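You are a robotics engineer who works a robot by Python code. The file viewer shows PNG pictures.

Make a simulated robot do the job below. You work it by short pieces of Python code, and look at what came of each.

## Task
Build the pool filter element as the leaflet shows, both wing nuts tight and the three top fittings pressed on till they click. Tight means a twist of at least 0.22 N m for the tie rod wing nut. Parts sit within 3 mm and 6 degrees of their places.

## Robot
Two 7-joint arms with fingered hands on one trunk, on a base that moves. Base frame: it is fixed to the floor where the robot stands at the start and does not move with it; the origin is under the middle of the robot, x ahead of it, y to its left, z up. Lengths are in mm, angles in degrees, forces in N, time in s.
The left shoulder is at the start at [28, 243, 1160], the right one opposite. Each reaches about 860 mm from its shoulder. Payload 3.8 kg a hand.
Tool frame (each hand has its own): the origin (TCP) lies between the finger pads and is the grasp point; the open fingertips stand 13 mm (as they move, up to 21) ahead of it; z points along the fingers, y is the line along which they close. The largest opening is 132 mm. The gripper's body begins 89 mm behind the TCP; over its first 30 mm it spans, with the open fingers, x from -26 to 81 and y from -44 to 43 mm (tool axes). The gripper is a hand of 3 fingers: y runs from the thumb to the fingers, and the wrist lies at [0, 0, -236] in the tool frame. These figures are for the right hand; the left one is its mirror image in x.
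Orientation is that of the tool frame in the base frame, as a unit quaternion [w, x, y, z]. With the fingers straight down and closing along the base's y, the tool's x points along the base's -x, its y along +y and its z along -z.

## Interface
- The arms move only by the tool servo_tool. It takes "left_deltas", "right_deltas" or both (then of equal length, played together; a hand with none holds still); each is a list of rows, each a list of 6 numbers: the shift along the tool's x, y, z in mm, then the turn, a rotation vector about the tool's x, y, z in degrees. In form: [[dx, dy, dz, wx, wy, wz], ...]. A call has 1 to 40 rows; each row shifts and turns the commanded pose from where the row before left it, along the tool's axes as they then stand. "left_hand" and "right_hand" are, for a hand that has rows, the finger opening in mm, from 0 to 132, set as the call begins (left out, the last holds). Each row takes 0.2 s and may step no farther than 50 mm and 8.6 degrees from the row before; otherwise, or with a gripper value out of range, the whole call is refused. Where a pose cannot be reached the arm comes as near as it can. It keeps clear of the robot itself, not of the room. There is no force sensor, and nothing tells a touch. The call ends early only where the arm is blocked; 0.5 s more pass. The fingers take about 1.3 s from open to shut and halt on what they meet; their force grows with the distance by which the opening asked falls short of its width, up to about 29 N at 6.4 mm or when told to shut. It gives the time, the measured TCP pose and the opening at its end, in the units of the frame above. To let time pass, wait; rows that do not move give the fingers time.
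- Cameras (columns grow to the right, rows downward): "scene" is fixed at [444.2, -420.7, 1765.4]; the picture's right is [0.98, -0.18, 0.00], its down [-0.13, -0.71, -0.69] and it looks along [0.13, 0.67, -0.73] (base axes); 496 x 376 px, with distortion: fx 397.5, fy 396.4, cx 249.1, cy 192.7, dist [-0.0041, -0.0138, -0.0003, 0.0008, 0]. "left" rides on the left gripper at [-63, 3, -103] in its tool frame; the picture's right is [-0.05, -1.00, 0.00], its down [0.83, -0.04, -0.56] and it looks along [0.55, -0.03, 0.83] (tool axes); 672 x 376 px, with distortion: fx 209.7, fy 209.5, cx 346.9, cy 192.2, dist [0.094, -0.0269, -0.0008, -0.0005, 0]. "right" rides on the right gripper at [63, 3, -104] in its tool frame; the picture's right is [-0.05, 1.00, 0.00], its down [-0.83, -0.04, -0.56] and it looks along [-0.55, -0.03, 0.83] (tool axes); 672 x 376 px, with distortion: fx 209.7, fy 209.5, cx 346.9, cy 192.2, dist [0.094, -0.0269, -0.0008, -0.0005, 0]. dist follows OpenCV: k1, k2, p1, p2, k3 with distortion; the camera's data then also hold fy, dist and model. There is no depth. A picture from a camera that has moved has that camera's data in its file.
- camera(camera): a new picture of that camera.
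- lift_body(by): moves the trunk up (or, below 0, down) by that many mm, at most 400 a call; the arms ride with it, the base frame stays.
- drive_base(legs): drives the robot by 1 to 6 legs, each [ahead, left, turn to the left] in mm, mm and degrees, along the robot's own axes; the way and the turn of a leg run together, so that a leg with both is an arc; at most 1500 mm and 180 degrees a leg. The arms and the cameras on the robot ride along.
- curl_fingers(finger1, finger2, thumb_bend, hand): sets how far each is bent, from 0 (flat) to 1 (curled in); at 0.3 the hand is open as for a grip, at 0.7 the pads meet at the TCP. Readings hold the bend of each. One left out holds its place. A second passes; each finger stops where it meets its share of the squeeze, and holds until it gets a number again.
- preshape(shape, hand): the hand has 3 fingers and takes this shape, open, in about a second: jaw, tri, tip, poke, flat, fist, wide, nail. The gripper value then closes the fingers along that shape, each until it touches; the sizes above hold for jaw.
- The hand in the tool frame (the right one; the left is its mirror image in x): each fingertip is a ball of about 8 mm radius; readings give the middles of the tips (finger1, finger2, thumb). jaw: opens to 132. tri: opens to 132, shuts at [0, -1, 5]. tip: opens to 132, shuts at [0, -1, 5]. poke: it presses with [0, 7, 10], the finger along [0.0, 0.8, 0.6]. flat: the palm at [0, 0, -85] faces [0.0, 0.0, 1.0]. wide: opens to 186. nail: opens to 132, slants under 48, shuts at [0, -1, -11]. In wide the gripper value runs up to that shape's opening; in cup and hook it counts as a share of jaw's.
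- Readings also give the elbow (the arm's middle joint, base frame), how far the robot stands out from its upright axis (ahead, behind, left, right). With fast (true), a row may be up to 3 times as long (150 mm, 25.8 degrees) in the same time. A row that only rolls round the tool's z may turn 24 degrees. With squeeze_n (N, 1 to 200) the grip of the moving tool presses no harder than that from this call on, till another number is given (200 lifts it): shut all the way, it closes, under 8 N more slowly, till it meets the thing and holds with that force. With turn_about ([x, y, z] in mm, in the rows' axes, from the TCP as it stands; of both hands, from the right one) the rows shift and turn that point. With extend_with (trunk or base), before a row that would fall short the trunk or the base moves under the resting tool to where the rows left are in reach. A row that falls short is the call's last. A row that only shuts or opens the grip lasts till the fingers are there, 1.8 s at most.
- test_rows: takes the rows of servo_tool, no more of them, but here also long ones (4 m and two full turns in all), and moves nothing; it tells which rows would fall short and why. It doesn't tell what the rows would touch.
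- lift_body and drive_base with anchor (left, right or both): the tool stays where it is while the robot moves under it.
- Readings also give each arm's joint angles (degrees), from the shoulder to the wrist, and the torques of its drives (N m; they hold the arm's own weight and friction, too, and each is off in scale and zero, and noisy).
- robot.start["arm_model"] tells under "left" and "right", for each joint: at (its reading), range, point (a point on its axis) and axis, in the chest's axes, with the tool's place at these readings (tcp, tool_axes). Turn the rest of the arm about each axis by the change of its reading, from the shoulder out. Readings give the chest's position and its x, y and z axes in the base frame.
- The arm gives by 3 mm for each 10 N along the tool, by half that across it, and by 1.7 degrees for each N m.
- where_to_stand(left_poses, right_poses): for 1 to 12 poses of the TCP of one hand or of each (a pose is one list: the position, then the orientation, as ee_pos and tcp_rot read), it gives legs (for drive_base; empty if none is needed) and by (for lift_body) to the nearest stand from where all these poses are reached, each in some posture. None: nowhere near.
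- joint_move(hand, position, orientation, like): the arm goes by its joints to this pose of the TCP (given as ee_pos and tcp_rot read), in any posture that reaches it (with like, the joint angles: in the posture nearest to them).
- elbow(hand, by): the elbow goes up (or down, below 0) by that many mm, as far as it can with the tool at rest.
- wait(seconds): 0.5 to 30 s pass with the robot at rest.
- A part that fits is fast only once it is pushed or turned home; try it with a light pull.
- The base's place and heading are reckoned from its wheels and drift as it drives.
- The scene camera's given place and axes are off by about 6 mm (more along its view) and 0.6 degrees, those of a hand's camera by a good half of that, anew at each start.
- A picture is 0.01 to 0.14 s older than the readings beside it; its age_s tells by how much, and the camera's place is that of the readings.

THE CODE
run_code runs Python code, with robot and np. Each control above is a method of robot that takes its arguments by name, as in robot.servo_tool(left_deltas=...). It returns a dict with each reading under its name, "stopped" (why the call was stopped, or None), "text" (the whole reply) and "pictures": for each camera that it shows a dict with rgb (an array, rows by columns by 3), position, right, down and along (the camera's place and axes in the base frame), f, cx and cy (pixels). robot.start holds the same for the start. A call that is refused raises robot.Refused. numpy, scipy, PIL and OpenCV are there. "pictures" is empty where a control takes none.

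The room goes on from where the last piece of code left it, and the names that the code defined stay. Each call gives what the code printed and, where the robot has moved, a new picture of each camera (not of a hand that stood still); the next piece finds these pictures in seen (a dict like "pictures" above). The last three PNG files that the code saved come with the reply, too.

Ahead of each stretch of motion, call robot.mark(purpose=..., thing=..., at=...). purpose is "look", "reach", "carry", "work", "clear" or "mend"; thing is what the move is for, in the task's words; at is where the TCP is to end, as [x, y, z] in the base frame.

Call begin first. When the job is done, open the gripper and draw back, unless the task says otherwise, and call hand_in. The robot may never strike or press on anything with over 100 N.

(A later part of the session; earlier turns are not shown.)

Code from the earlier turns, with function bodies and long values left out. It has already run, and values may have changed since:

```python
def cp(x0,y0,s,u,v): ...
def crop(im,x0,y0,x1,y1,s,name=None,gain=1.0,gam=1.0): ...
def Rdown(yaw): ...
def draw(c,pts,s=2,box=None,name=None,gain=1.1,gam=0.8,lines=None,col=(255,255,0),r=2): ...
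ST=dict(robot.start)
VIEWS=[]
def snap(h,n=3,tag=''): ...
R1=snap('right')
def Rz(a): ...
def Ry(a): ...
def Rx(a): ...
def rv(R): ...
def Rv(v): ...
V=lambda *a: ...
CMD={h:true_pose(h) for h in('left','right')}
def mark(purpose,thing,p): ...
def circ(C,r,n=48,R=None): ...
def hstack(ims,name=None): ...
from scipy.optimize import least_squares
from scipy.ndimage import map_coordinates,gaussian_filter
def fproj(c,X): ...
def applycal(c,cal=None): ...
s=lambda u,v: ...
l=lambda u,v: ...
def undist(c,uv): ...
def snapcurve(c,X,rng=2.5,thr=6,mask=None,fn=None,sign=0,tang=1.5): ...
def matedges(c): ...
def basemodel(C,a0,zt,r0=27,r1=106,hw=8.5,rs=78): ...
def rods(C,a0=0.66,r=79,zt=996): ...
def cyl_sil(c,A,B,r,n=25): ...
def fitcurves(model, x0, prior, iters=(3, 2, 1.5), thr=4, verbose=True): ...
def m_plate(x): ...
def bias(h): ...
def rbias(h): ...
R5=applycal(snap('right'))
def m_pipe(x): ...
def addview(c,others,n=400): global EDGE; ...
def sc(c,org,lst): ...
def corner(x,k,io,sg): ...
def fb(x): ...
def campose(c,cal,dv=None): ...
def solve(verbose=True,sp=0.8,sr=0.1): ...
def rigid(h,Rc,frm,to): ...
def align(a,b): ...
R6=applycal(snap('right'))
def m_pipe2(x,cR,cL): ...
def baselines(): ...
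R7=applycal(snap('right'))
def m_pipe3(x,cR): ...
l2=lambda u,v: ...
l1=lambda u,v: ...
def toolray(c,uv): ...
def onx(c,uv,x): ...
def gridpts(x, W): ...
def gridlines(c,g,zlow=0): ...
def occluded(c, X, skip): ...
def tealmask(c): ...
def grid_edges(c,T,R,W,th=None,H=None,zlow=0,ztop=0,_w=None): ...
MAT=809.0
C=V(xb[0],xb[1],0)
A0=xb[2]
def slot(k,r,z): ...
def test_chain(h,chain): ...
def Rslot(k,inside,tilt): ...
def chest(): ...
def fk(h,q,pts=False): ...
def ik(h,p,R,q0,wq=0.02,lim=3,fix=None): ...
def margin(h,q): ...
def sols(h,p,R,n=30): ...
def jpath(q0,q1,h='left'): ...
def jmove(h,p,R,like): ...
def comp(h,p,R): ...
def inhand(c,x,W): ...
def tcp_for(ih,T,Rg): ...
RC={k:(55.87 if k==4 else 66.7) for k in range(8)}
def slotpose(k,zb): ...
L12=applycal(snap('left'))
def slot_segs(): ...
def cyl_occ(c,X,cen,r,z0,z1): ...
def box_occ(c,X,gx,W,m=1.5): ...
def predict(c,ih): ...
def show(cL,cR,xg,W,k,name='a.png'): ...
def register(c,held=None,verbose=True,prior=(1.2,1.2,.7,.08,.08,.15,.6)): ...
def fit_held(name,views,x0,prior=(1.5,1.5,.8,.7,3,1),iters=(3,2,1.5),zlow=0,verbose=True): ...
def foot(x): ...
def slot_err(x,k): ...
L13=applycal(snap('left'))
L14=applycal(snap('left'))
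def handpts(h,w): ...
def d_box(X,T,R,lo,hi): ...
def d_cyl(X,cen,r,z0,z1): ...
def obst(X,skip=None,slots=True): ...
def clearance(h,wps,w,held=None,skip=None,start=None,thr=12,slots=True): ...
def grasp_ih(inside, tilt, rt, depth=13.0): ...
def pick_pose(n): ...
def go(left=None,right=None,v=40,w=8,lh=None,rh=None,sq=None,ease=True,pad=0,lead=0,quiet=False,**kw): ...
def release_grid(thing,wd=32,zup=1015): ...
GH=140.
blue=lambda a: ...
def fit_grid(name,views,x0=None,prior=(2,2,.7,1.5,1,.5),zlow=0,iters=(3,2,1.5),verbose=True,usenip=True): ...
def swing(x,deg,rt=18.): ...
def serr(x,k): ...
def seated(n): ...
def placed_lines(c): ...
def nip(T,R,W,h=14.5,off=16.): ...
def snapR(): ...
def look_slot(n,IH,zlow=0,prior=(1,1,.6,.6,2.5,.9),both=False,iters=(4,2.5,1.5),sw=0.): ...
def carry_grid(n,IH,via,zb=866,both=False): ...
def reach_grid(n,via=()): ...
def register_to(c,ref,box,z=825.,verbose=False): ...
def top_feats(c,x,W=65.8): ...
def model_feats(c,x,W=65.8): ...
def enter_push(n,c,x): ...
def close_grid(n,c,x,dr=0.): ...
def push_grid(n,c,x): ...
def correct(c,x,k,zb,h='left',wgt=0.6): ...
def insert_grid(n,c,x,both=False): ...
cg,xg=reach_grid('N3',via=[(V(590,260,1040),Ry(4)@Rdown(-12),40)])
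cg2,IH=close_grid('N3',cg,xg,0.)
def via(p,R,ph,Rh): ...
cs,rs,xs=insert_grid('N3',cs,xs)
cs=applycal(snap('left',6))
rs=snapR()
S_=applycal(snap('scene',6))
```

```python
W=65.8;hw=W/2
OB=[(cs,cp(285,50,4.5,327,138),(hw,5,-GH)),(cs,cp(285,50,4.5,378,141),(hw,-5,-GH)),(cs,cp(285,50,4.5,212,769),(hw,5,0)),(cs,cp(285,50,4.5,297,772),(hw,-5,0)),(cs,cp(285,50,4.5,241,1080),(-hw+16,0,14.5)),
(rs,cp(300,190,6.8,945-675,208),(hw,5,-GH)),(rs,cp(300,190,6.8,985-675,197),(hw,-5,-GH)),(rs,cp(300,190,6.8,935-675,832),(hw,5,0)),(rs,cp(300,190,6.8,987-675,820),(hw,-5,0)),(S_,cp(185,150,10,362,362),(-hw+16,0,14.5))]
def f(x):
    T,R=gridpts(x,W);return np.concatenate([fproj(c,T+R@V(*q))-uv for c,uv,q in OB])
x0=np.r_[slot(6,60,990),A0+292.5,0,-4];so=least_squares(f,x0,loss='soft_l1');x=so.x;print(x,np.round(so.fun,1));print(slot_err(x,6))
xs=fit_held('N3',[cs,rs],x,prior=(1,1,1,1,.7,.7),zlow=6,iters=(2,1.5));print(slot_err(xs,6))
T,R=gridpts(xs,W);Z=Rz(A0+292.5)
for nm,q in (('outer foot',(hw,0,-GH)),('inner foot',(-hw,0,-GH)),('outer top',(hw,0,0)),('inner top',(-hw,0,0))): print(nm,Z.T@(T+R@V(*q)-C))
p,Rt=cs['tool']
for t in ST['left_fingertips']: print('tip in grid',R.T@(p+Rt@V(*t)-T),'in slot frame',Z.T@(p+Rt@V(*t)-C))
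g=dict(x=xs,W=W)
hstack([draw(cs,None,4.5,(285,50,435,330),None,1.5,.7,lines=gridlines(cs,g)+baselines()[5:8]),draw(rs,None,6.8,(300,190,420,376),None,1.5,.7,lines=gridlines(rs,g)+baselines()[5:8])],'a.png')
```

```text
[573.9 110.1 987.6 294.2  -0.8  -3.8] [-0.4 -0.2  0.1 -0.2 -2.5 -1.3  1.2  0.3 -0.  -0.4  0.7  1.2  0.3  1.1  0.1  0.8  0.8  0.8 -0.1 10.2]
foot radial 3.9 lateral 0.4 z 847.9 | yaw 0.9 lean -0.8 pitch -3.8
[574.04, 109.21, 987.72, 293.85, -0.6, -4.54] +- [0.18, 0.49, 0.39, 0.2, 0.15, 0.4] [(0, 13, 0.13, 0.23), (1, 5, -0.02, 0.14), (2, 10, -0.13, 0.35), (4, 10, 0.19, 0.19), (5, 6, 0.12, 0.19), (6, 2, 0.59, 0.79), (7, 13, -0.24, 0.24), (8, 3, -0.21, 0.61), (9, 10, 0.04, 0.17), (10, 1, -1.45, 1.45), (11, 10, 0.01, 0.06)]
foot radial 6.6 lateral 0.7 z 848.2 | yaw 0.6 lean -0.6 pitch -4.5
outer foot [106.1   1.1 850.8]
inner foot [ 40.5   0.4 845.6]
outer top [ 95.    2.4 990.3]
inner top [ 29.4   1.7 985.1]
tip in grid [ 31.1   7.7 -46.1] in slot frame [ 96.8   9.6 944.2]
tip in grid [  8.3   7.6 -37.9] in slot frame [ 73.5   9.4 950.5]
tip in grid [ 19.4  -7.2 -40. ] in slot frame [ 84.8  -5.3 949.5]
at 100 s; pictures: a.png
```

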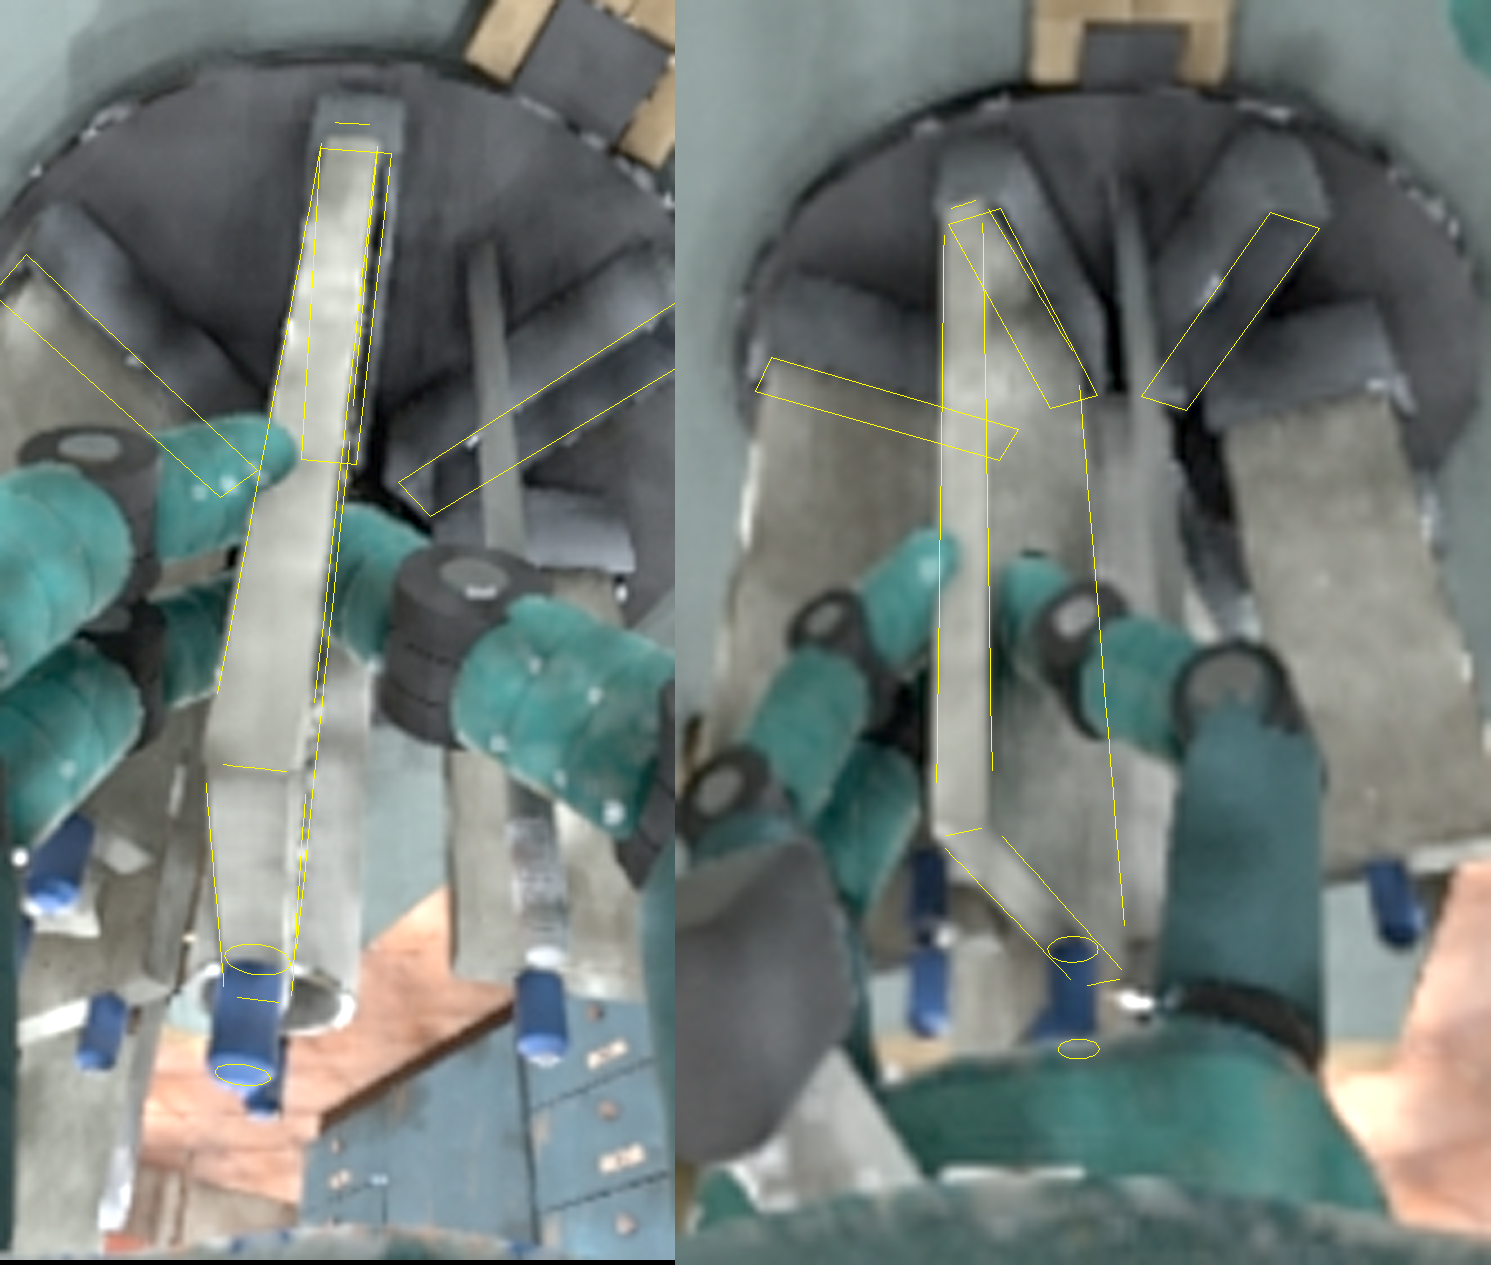

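```python
def manual_fit(OB,x0):
    def f(x):
        T,R=gridpts(x,W);return np.concatenate([fproj(c,T+R@V(*q))-uv for c,uv,q in OB])
    so=least_squares(f,x0,loss='soft_l1');print(np.round(so.fun,1));return so.x
def corners(x,k):
    T,R=gridpts(x,W);Z=Rz(A0+22.5+45*k)
    print({nm:np.round(Z.T@(T+R@V(*q)-C),1).tolist() for nm,q in (('outer foot',(hw,0,-GH)),('inner foot',(-hw,0,-GH)),('outer top',(hw,0,0)))})
xm=manual_fit(OB[:-1],x);corners(xm,6)
mark('mend','grid',slot(6,87,922))
p,R=CMD['left']
go(left=[(p+V(0,0,4.2),R)],v=3,pad=1)
cs=applycal(snap('left',5));rs=snapR();cs['dv']=V(0,0.3,0,0,0,0);applycal(cs)
g=dict(x=xm,W=W)
hstack([draw(cs,None,4.5,(285,50,435,330),None,1.5,.7,lines=gridlines(cs,g)+baselines()[5:8]),draw(rs,None,6.8,(300,190,420,376),None,1.5,.7,lines=gridlines(rs,g)+baselines()[5:8])],'a.png')
hstack([crop(cs['rgb'],335,60,395,110,12,None,1.7,.65),crop(rs['rgb'],325,200,375,250,12,None,1.7,.65)],'b.png')
```

```text
[-0.4 -0.2  0.1 -0.2 -2.5 -1.4  1.2  0.3  0.1 -0.5  0.7  1.2  0.3  1.1  0.1  0.8  0.8  0.8]
{'outer foot': [103.4, 1.0, 850.1], 'inner foot': [37.8, -0.3, 845.7], 'outer top': [94.1, 2.9, 989.7]}
left t=101.4 at [582.2  86.2 951.3] err [1.8 0.4 1.3] rot [0.1, -0.19, 0.25] read- [-2.  -0.1 -2.1] w 6.8 tips [[-12.7, 10.1, 4.6], [11.5, 9.9, 3.6], [0.2, -4.6, 0.8]]
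    j [118.2, 16.9, -91.5, 81.4, -73.4, 87.7, -72.2] tq [14.19, 5.07, 4.39, -1.56, 0.1, 0.01, 0.03] chest [ 178.6  155.4 1164.3]
regR 120 [-0.44, 0.55, 0.96, -0.08, 0.06, -0.07] 0.21
at 101 s; pictures: scene, a.png, b.png
```

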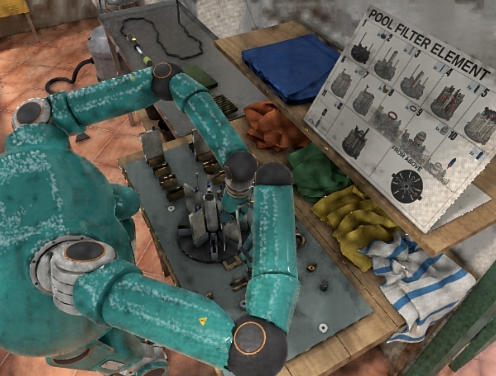

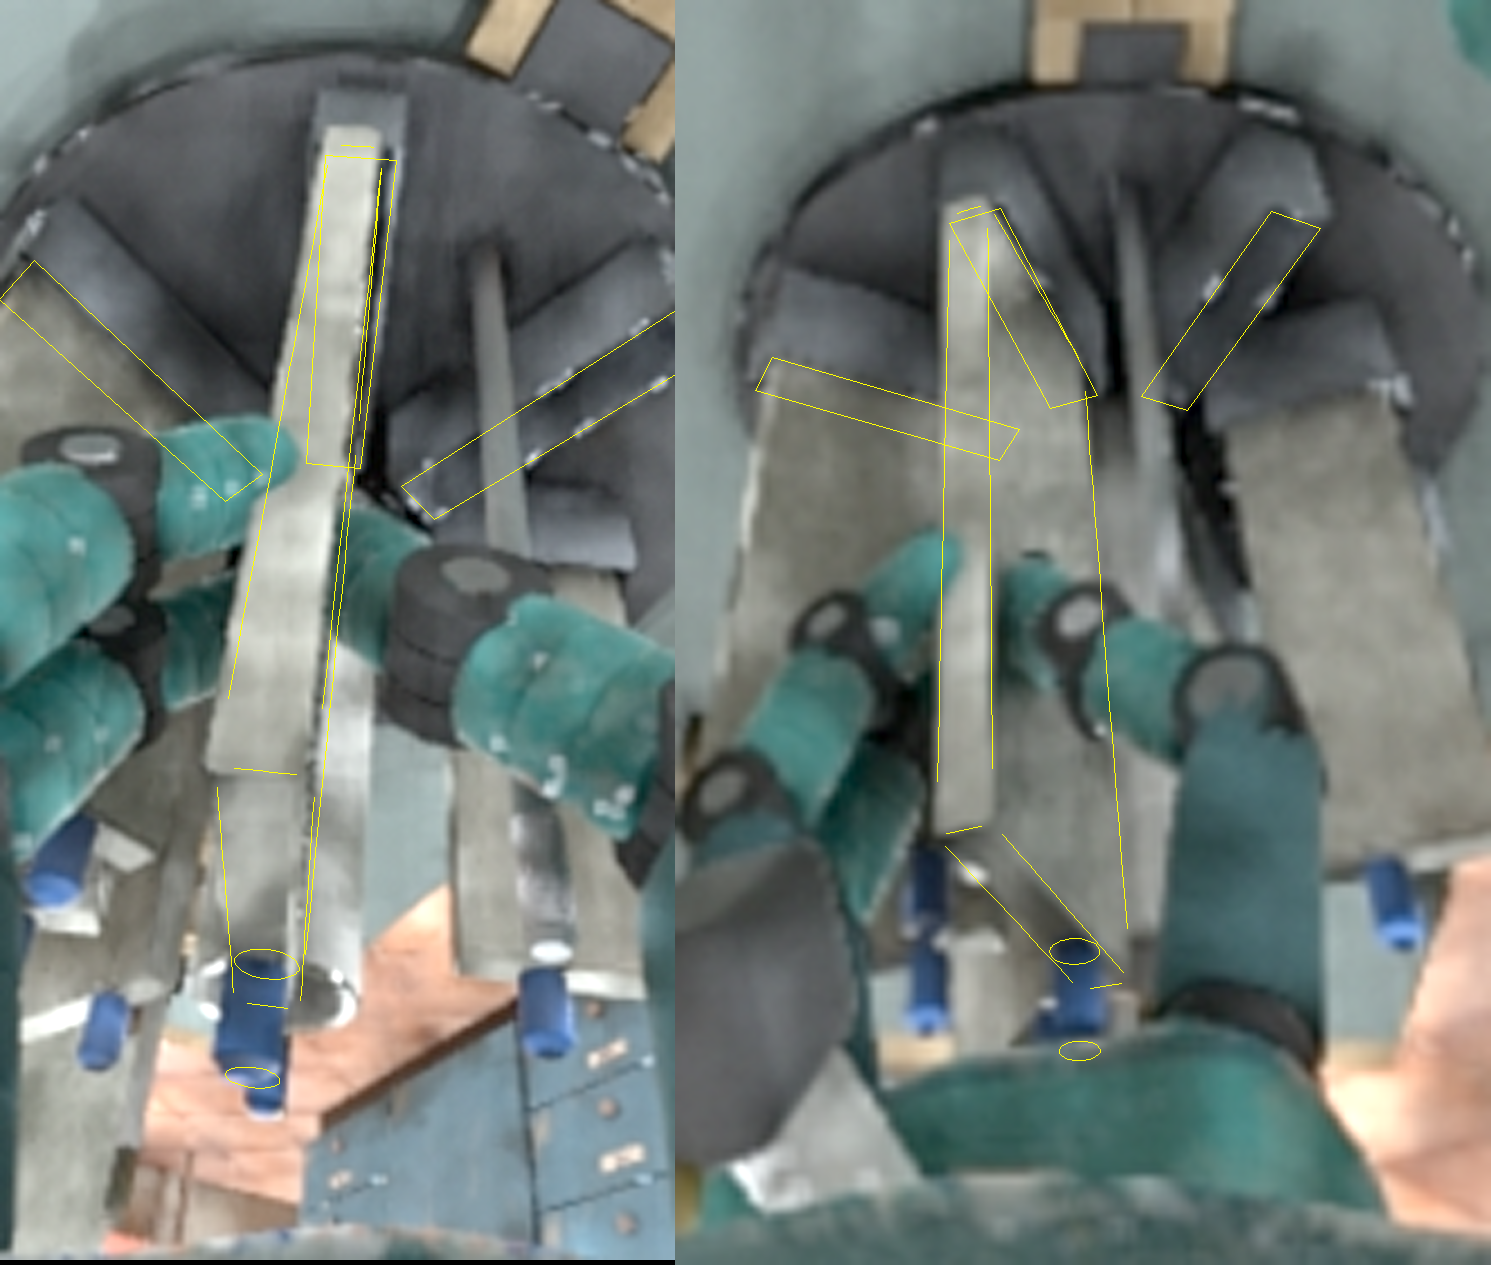

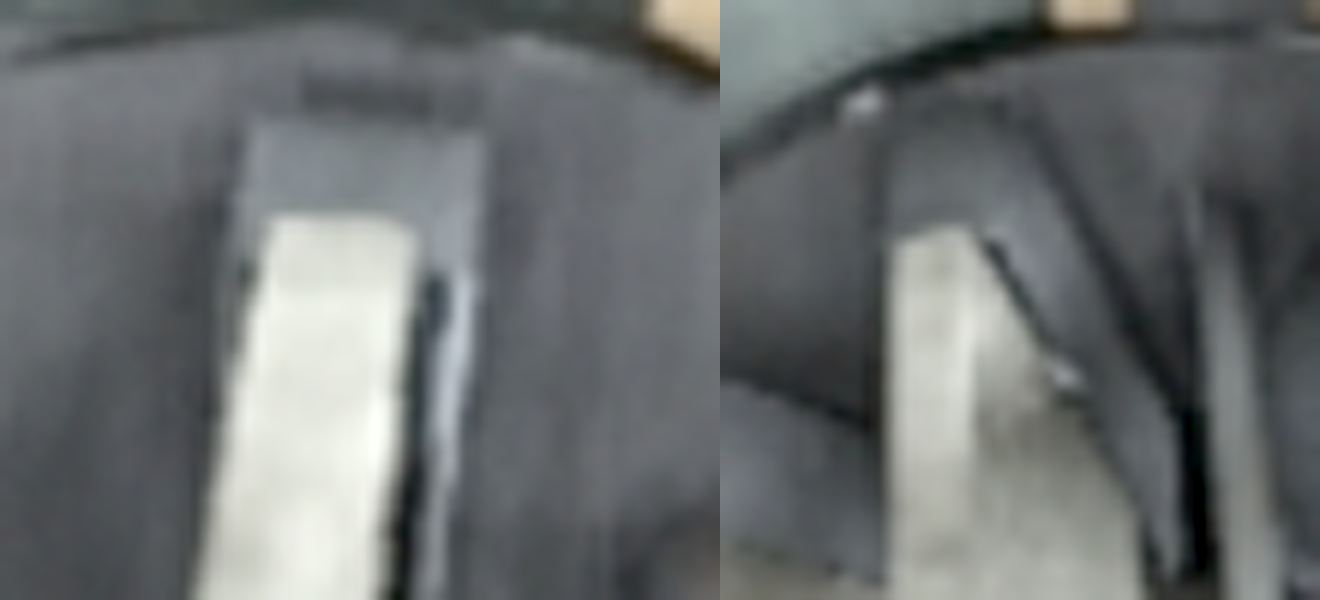

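```python
wood=lambda a:200*(a[...,0]-a[...,2])/(a[...,0]+a[...,2]+30)
def nest_curves(c,y):
    # y: outer r, half width, top z, inner r, inner half width
    out=[];Z=Rz(A0);O=V(C[0],C[1],0);cl=Z.T@(c['position']-O)
    def seg(a,b,n): return O+(V(*a)+np.linspace(.12,.88,n)[:,None]*(V(*b)-V(*a)))@Z.T
    for sg in(1,-1):
        z=MAT if cl[1]*sg>y[0] else y[2];out.append(seg((-y[1],sg*y[0],z),(y[1],sg*y[0],z),14))
        for sx in(1,-1):
            z=MAT if cl[0]*sx>y[1] else y[2];out.append(seg((sx*y[1],sg*110,z),(sx*y[1],sg*y[0],z),8))
            out.append(seg((sx*y[4],sg*110,y[2]),(sx*y[4],sg*y[3],y[2]),6))
        out.append(seg((-y[4],sg*y[3],y[2]),(y[4],sg*y[3],y[2]),8))
    return out
def allocc(c,X,held=None):
    occ=occluded(c,X,None)|cyl_occ(c,X,C,19,819,973)
    for rd in rods(C,A0): occ|=cyl_occ(c,X,rd[0],4.5,819,996)
    if held is not None: occ|=box_occ(c,X,*held,m=3)
    return occ
def slot_occ(c,X):
    occ=np.zeros(len(X),bool)
    for k in range(8):
        Z=Rz(A0+22.5+45*k);o=Z.T@(c['position']-C);D=(X-C)@Z-o;lo=V(27,-11,819);hi=V(85 if k==4 else 107,11,853.5)
        with np.errstate(divide='ignore',invalid='ignore'): t1=(lo-o)/D;t2=(hi-o)/D
        a=np.minimum(t1,t2).max(1);b=np.maximum(t1,t2).min(1);occ|=(a<b)&(a<1)&(b>0)
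    return occ
def plate_curves(c,rp,zt):
    Xt=circ((C[0],C[1],zt),rp,140);Xb=circ((C[0],C[1],MAT),rp,140);face=((c['position']-Xt)[:,:2]*(Xt-C)[:,:2]).sum(1)>0
    near=np.abs((Xt-C)@Rz(A0))[:,0]<30
    return [(Xt,~face&~near),(Xb,face&~near)]
good=[R1,R5,R6,R7,L12,L13,L14]
_k={}
def mdl(y):
    out=[]
    for c in good:
        for j,X in enumerate(nest_curves(c,y)):
            if (c['id'],j) not in _k:_k[c['id'],j]=~(allocc(c,X)|slot_occ(c,X))
            out.append((c,X,dict(fn=wood,thr=4,mask=tealmask(c),keep=_k[c['id'],j],tang=1)))
        for j,(X,kp) in enumerate(plate_curves(c,y[5],y[6])):
            if (c['id'],50+j) not in _k:_k[c['id'],50+j]=kp&~(allocc(c,X)|slot_occ(c,X))
            out.append((c,X,dict(thr=4,sign=0,mask=tealmask(c),keep=_k[c['id'],50+j])))
    return out
NY=fitcurves(mdl,[138,24.5,817,128,14,109.7,819.5],[3,3,3,3,3,1,2],verbose=False);print(np.round(NY,2))
c=L13;draw(c,None,5,(230,0,500,160),'a.png',1.5,.7,lines=nest_curves(c,NY)+[X for X,k in plate_curves(c,NY[5],NY[6])])
draw(cs,None,6,(250,10,480,200),'b.png',1.5,.7,lines=nest_curves(cs,NY)+[X for X,k in plate_curves(cs,NY[5],NY[6])]+baselines())
```

```text
[139.5  24.9 817.4 127.5  12.6 112.5 816.3]
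at 101 s; pictures: a.png, b.png
```

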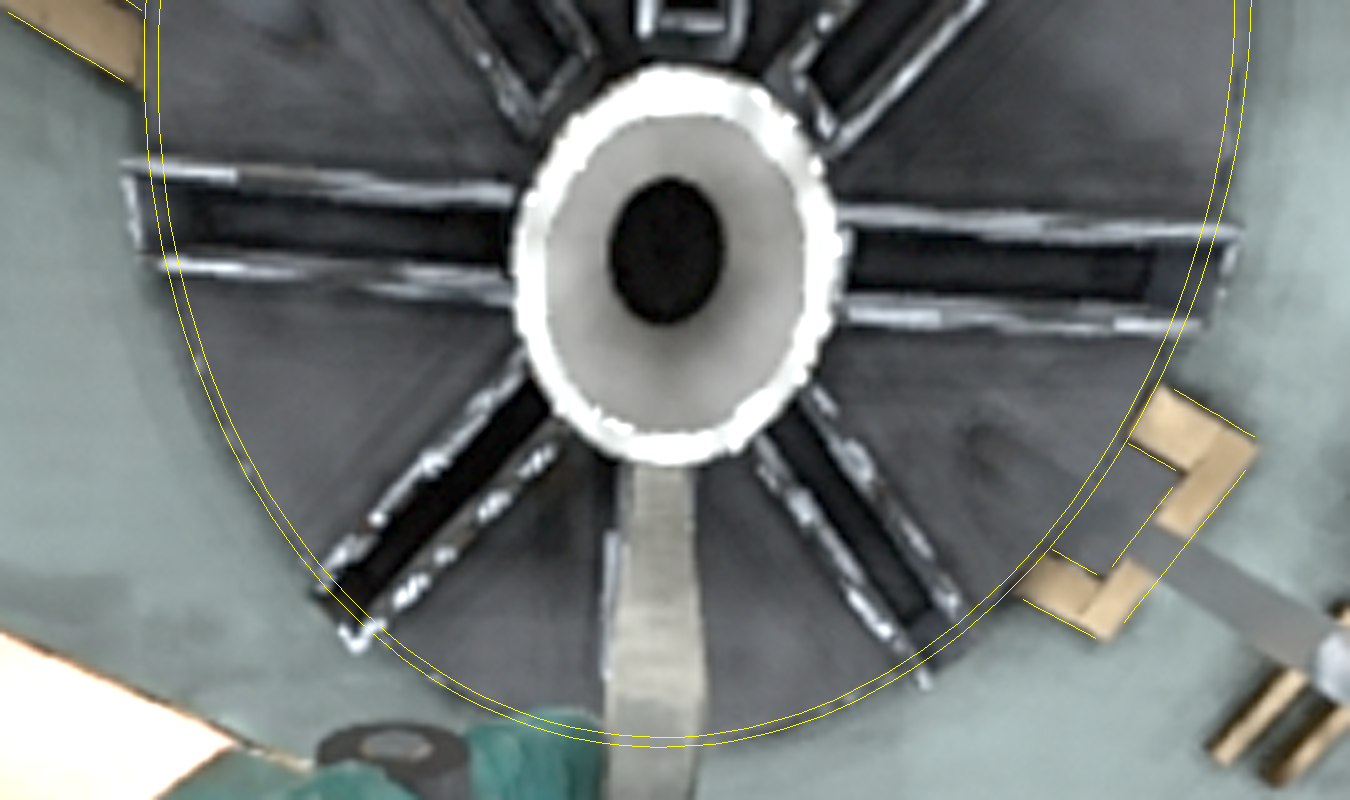

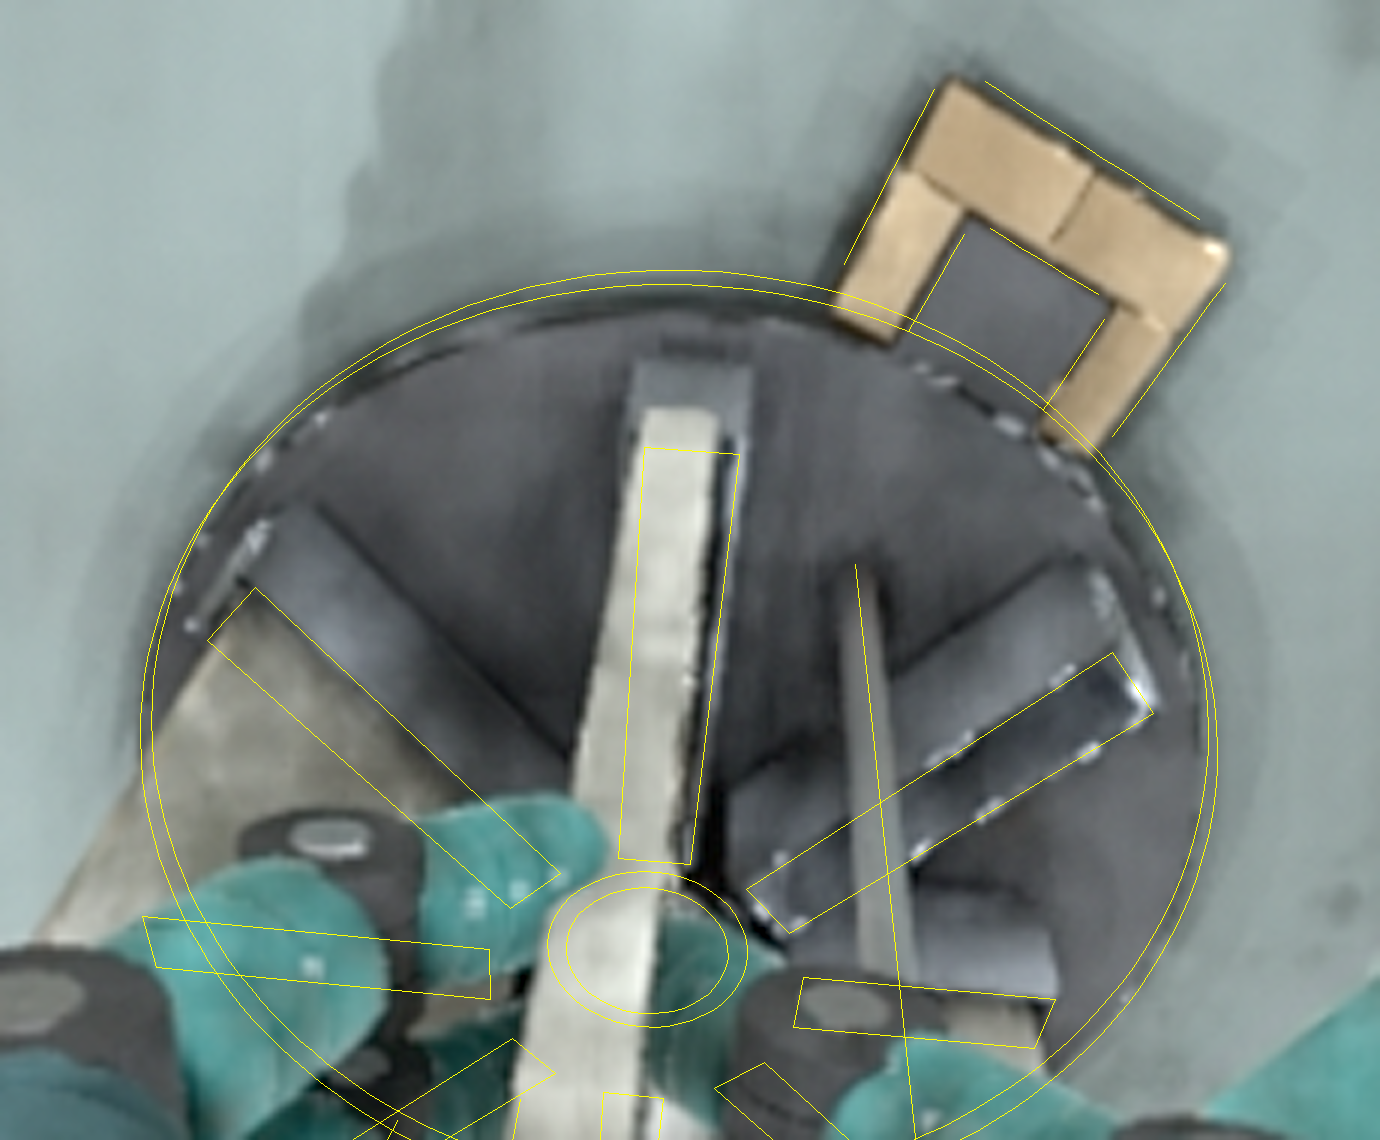

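```python
NY=fitcurves(mdl,[139.5,24.9,817.4,127.5,12.6,110.5,819.3],[3,3,3,3,3,1,.01],verbose=False);print(np.round(NY,2))
def register(c,held=None,verbose=True,prior=(1.2,1.2,.7,.08,.08,.15,.6)):
    g=c['rgb'].astype(np.float32).mean(2);c['dv']=np.zeros(6);applycal(c);mk=tealmask(c);dw=0.
    for rng in(3,2,1.5):
        obs=[]
        for j,(k,X) in enumerate(slot_segs()):
            out=Rz(A0+22.5+45*k)@[V(0,1,0),V(0,-1,0),V(-1,0,0),V(1,0,0)][j%4];occ=allocc(c,X,held)
            U=fproj(c,X+dw*out);T=U[-1]-U[0];L=np.linalg.norm(T)
            if L<3: continue
            T/=L;N=V(T[1],-T[0]);kk=np.arange(-rng-2,rng+2.01,.25);last=None
            for X_,u,oc in zip(X,U,occ):
                if oc or not(5<u[0]<666 and 4<u[1]<371) or not mk[int(u[1]),int(u[0])]: continue
                if last is not None and np.linalg.norm(u-last)<1.2: continue
                Pp=u+kk[:,None]*N;pr=gaussian_filter(map_coordinates(g,[Pp[:,1],Pp[:,0]],order=1),1.5)
                i=pr[8:-8].argmax()+8
                if i in(8,len(pr)-9): continue
                if pr[i]-max(pr[i-7],pr[i+7])<14 or max(pr[i-7],pr[i+7])>0.72*pr[i]: continue
                d=(pr[i-1]-pr[i+1])/(2*(pr[i-1]+pr[i+1]-2*pr[i]));obs.append((X_,u+(kk[i]+.25*d)*N,N,out,0));last=u
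        for typ,cur in ((1,[(X,np.ones(len(X),bool)) for X in nest_curves(c,NY)]),(2,plate_curves(c,NY[5],NY[6]))):
            for X,kp in cur:
                kp=kp&~(allocc(c,X,held)|slot_occ(c,X));uv,idx=snapcurve(c,X,rng,4,mk,wood if typ==1 else None,tang=1)
                U=fproj(c,X);T=np.gradient(U,axis=0);T/=np.linalg.norm(T,axis=1)[:,None]+1e-9
                obs+=[(X[i],u,V(T[i,1],-T[i,0]),V(0,0,0),typ) for u,i in zip(uv,idx) if kp[i]]
        if len(obs)<8: print('few points',len(obs));return None
        Xo,Uo,No,Oo,Ty=[np.array([o_[i] for o_ in obs]) for i in range(5)];wt=np.array([.5,.5,.3])[Ty]
        def f(d,full=False):
            c['dv']=d[:6].copy();applycal(c);r=((fproj(c,Xo+d[6]*Oo)-Uo)*No).sum(1)
            if full:return r
            r=r/.5;return np.r_[wt*r/(1+(r/1.5)**2)**.35,d/np.array(prior)]
        so=least_squares(f,np.r_[c['dv'],dw],x_scale=prior);r=f(so.x,True);dw=so.x[6]
    if verbose: print('reg',c['name'],'dv',np.round(so.x,2).tolist(),[(int((Ty==t).sum()),round(float(np.median(abs(r[Ty==t]))),2)) for t in range(3) if (Ty==t).any()])
    return so.x
Ls=[c for c in VIEWS if c['name']=='left' and c['t']>97]
for c in Ls: print(c['id'],c['t'],c['tool'][0],np.round(c['dv'],2)[:3].tolist(),end=' ');register(c,(xm,W))
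ims=[]
for c in Ls[:2]+[cs]: ims.append(draw(c,None,12,(345,50,385,110),None,1.7,.65,lines=baselines()[6:7]))
hstack(ims,'a.png')
```

```text
[139.5  24.9 817.4 127.5  12.6 110.9 819.3]
74 97.9 [581.   86.6 993.6] [-0.38, 0.9, 0.1] reg left dv [-0.4, -0.4, 0.24, -0.01, 0.0, -0.01, 0.17] [(10, 0.54), (50, 0.18), (48, 0.9)]
76 98.6 [580.5  87.2 986.4] [0.32, 0.31, -0.03] reg left dv [0.22, -1.06, 0.18, -0.02, -0.01, 0.01, 0.19] [(15, 0.24), (50, 0.23), (50, 0.68)]
78 100.5 [580.5  86.9 950.6] [0.59, -0.93, -0.25] reg left dv [1.2, -1.88, 0.18, -0.03, -0.01, 0.03, 0.12] [(9, 0.37), (50, 0.37), (53, 0.52)]
80 100.5 [580.5  86.9 950.6] [0.0, 0.3, 0.0] reg left dv [1.19, -1.87, 0.19, -0.03, -0.01, 0.03, 0.13] [(9, 0.38), (50, 0.39), (52, 0.51)]
83 101.4 [582.2  86.2 951.3] [0.0, 0.3, 0.0] reg left dv [-0.51, -0.27, 0.53, -0.01, 0.01, 0.06, 0.19] [(25, 0.34), (50, 0.31), (57, 0.61)]
at 101 s; pictures: a.png
```

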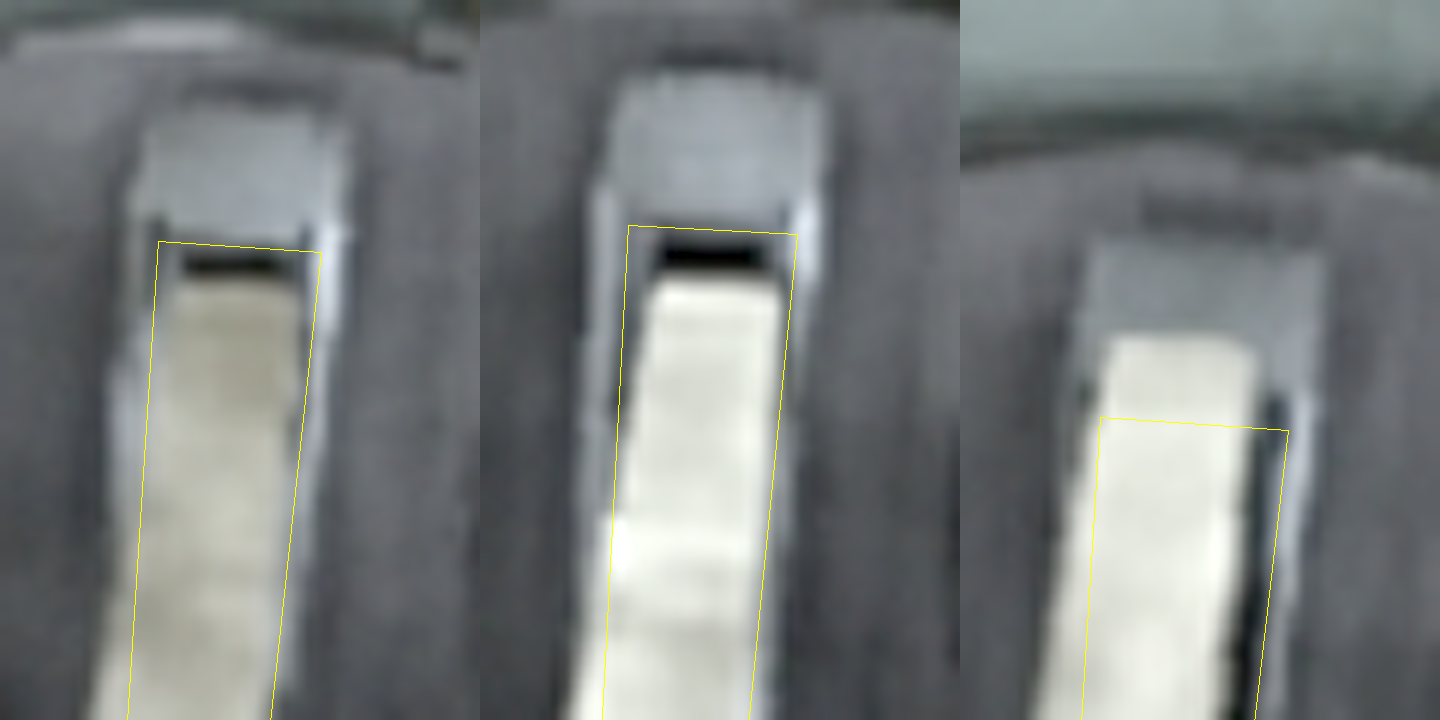

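```python
OB=[(cs,cp(335,60,12,268,214),(hw,5,-GH)),(cs,cp(335,60,12,416,219),(hw,-5,-GH)),(cs,cp(285,50,4.5,213,770),(hw,5,0)),(cs,cp(285,50,4.5,298,774),(hw,-5,0)),(cs,cp(285,50,4.5,247,1080),(-hw+16,0,14.5)),
(rs,cp(325,200,12,892-720,236),(hw,5,-GH)),(rs,cp(325,200,12,972-720,222),(hw,-5,-GH)),(rs,cp(300,190,6.8,937-675,836),(hw,5,0)),(rs,cp(300,190,6.8,989-675,824),(hw,-5,0))]
xm=manual_fit(OB,xm);corners(xm,6);print(slot_err(xm,6))
x2=fit_held('N3',[cs],xm,prior=(.7,.7,.5,.7,.5,.5),iters=(2,1.5));corners(x2,6);print(slot_err(x2,6))
def moved(c,x,xt,h='left'):
    T,Rg=gridpts(x,0);Tt,Rt=gridpts(xt,0);Rc=Rt@Rg.T;pt=c['tool'][0]+c['dv'][:3]
    return CMD[h][0]+(Rc@(pt-T)+Tt-pt),Rc@CMD[h][1]
def gpose(k,rad,lat,zf,pitch=0.,lean=0.):
    a=A0+22.5+45*k;R=Rz(a)@Rx(lean)@Ry(pitch);F=slot(k,RC[k]+rad,zf)+Rz(a)@V(0,lat,0);return np.r_[F+R@V(0,0,GH),a,lean,pitch]
IH=inhand(cs,xm,W)
for t in (gpose(6,-0.6,0,851,-2.5),gpose(6,-0.6,0,842,-2),gpose(6,0,0,819)):
    corners(t,6);a=tcp_for(IH,*gridpts(t,0));print(a[0],end=' ');clearance('left',[(a[0]+V(0,0,.1),a[1])],0,start=a,skip='N3',thr=10)
```

```text
[ 0.4 -0.   0.1  0.2 -1.  -0.9  2.7  0.5  0.2 -1.1  0.   1.1 -1.   0.5 -0.7  0.7  0.1  0.7]
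{'outer foot': [107.5, 1.2, 851.8], 'inner foot': [41.9, 0.1, 846.3], 'outer top': [95.9, 2.7, 991.3]}
foot radial 8.0 lateral 0.6 z 849.1 | yaw 0.9 lean -0.7 pitch -4.8
[574.56, 108.76, 988.69, 294.11, -0.62, -4.89] +- [0.18, 0.41, 0.38, 0.21, 0.11, 0.17] [(0, 13, -0.11, 0.14), (1, 5, -0.18, 0.48), (2, 6, -0.03, 0.09), (3, 12, -0.1, 0.2), (5, 7, 0.51, 0.53), (6, 15, 0.17, 0.3), (7, 6, -0.3, 0.3), (8, 3, 1.22, 1.22)]
{'outer foot': [107.6, 1.6, 852.0], 'inner foot': [42.0, 0.5, 846.4], 'outer top': [95.6, 2.9, 991.5]}
foot radial 8.1 lateral 1.1 z 849.2 | yaw 0.8 lean -0.6 pitch -4.9
{'outer foot': [99.0, -0.0, 852.4], 'inner foot': [33.2, -0.0, 849.6], 'outer top': [92.9, -0.0, 992.3]}
[577.9  89.3 953.2] clear: {'hand-rodR': -0.7}
{'outer foot': [99.0, 0.0, 843.1], 'inner foot': [33.2, -0.0, 840.9], 'outer top': [94.1, -0.0, 983.1]}
[578.3  88.5 944. ] clear: {'hand-rodR': 0.2}
{'outer foot': [99.6, 0.0, 819.0], 'inner foot': [33.8, -0.0, 819.0], 'outer top': [99.6, 0.0, 959.0]}
[579.9  84.7 920.4] clear: {'hand-rodR': 4.5}
at 101 s; pictures: none, as the robot has not moved
```

```python
xm=(xm+x2)/2;IH=inhand(cs,xm,W)
a=moved(cs,xm,gpose(6,-0.2,0,851,-2.2))
go(left=[a],v=2.5,w=1,pad=1)
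def look_mend(IH,zlow=0):
    c=applycal(snap('left',4));r=snapR();register(c,(predict(c,IH),W));x0=predict(c,IH);print('pred',slot_err(x0,6))
    x=fit_held('N3',[c],x0,prior=(.7,.7,.6,.7,.8,.8),iters=(3,2,1.5),zlow=zlow,verbose=False);print('fit ',slot_err(x,6));corners(x,6)
    g=dict(x=x,W=W)
    hstack([draw(c,None,4.5,(285,50,435,330),None,1.5,.7,lines=gridlines(c,g)+baselines()[5:8]),draw(r,None,6.8,(300,190,420,376),None,1.5,.7,lines=gridlines(r,g)+baselines()[5:8])],'a.png')
    hstack([crop(c['rgb'],335,60,395,110,12,None,1.7,.65),crop(r['rgb'],325,200,375,250,12,None,1.7,.65)],'b.png');return c,r,x
cs,rs,xm=look_mend(IH)
```

```text
left t=102.5 at [577.1  87.9 950. ] err [ 0.1 -0.3 -1.1] rot [0.04, 0.06, 0.26] read- [ 0.3  1.6 -0.3] w 6.7 tips [[-12.7, 10.1, 4.6], [11.5, 9.9, 3.6], [0.7, -4.8, 1.0]]
    j [118.7, 15.3, -92.0, 79.8, -72.7, 89.9, -73.5] tq [15.46, 5.81, 4.46, -1.93, 0.1, 0.41, -0.07] chest [ 178.7  155.2 1164.3]
regR 120 [-0.46, 0.57, 1.14, -0.11, 0.06, -0.06] 0.19
reg left dv [0.8, -0.99, 0.28, -0.01, -0.01, -0.02, -0.44] [(11, 0.21), (45, 0.2), (43, 0.39)]
pred foot radial 0.9 lateral -1.3 z 848.3 | yaw -0.1 lean -0.3 pitch -2.2
fit  foot radial 2.0 lateral -0.5 z 848.0 | yaw -0.3 lean 0.3 pitch -2.5
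{'outer foot': [101.5, -0.6, 849.5], 'inner foot': [35.8, -0.3, 846.6], 'outer top': [95.3, -1.2, 989.4]}
at 103 s; pictures: scene, left, a.png, b.png
```

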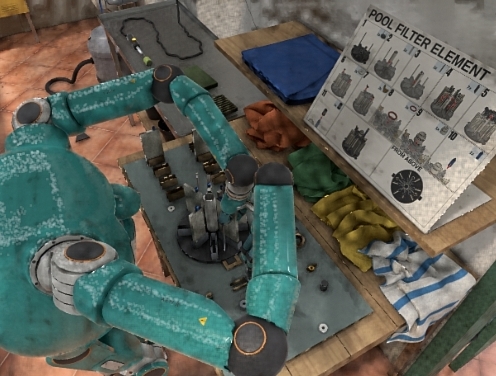

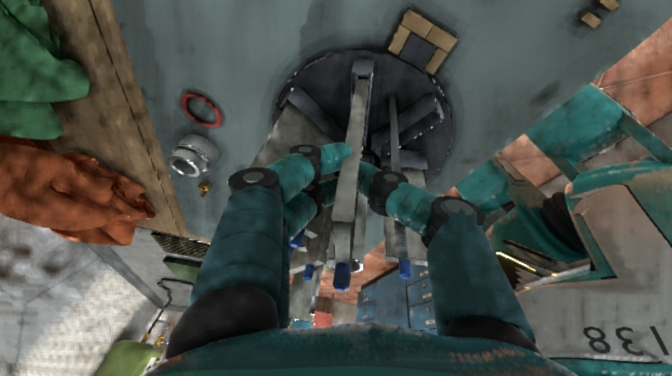

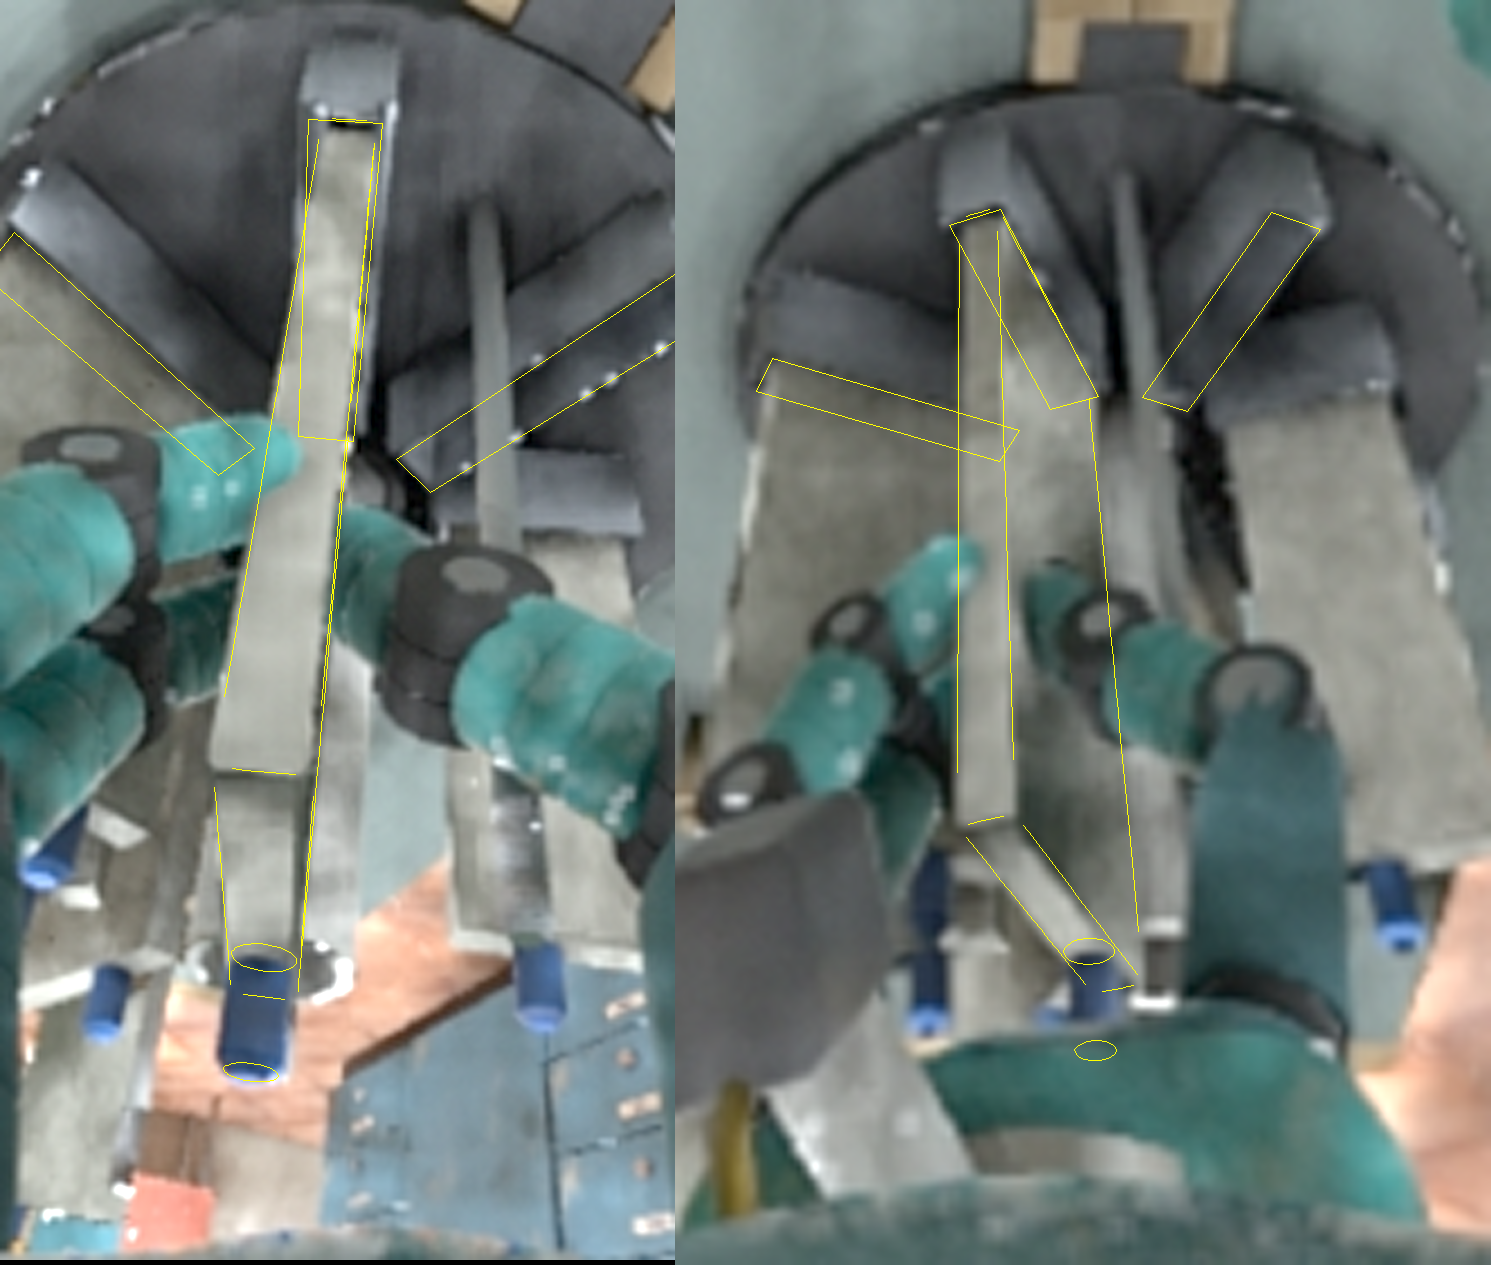

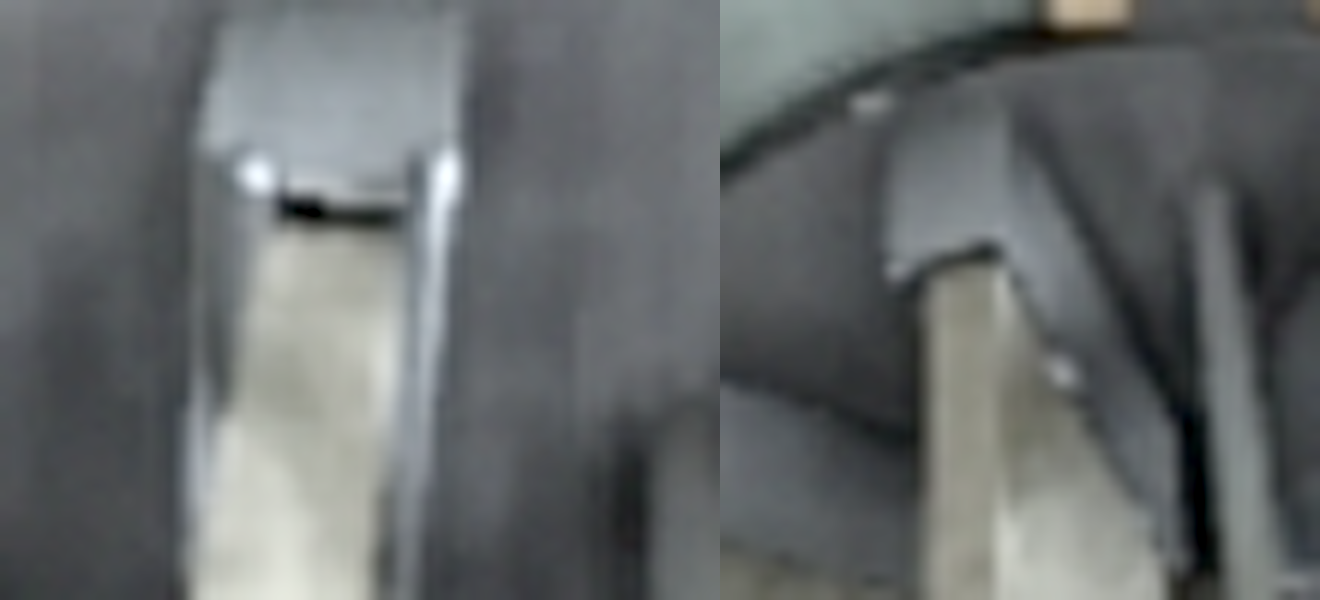

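```python
xm=predict(cs,IH);xm[:2]+=(Rz(xm[3])@V(-0.3,0.4,0))[:2]
a=moved(cs,xm,gpose(6,0,0,836,-0.6))
go(left=[a],v=3.5,w=1)
cs,rs,xm=look_mend(IH,zlow=20)
```

```text
left t=103.8 at [578.1  86.6 937.8] err [-0.2  0.2 -0.4] rot [-0.22, -0.3, 0.02] read- [-0.8  0.2  0.6] w 6.7 tips [[-12.7, 10.1, 4.6], [11.5, 9.9, 3.6], [0.7, -4.8, 1.0]]
    j [117.8, 13.3, -93.0, 77.8, -73.2, 90.2, -73.8] tq [15.11, 6.16, 4.72, -1.61, 0.04, 0.3, 0.03] chest [ 178.7  155.3 1164.3]
regR 120 [-0.64, 0.46, 1.61, -0.1, 0.04, -0.09] 0.21
reg left dv [-0.06, -0.49, 0.38, -0.01, 0.0, 0.02, 0.67] [(8, 0.33), (36, 0.21), (43, 0.63)]
pred foot radial -0.4 lateral -0.6 z 836.6 | yaw -0.2 lean 0.2 pitch -1.0
fit  foot radial -0.0 lateral 1.1 z 836.5 | yaw -0.5 lean 1.1 pitch -1.1
{'outer foot': [99.6, 0.8, 837.1], 'inner foot': [33.8, 1.4, 835.8], 'outer top': [96.8, -1.9, 977.0]}
at 104 s; pictures: scene, left, a.png, b.png
```

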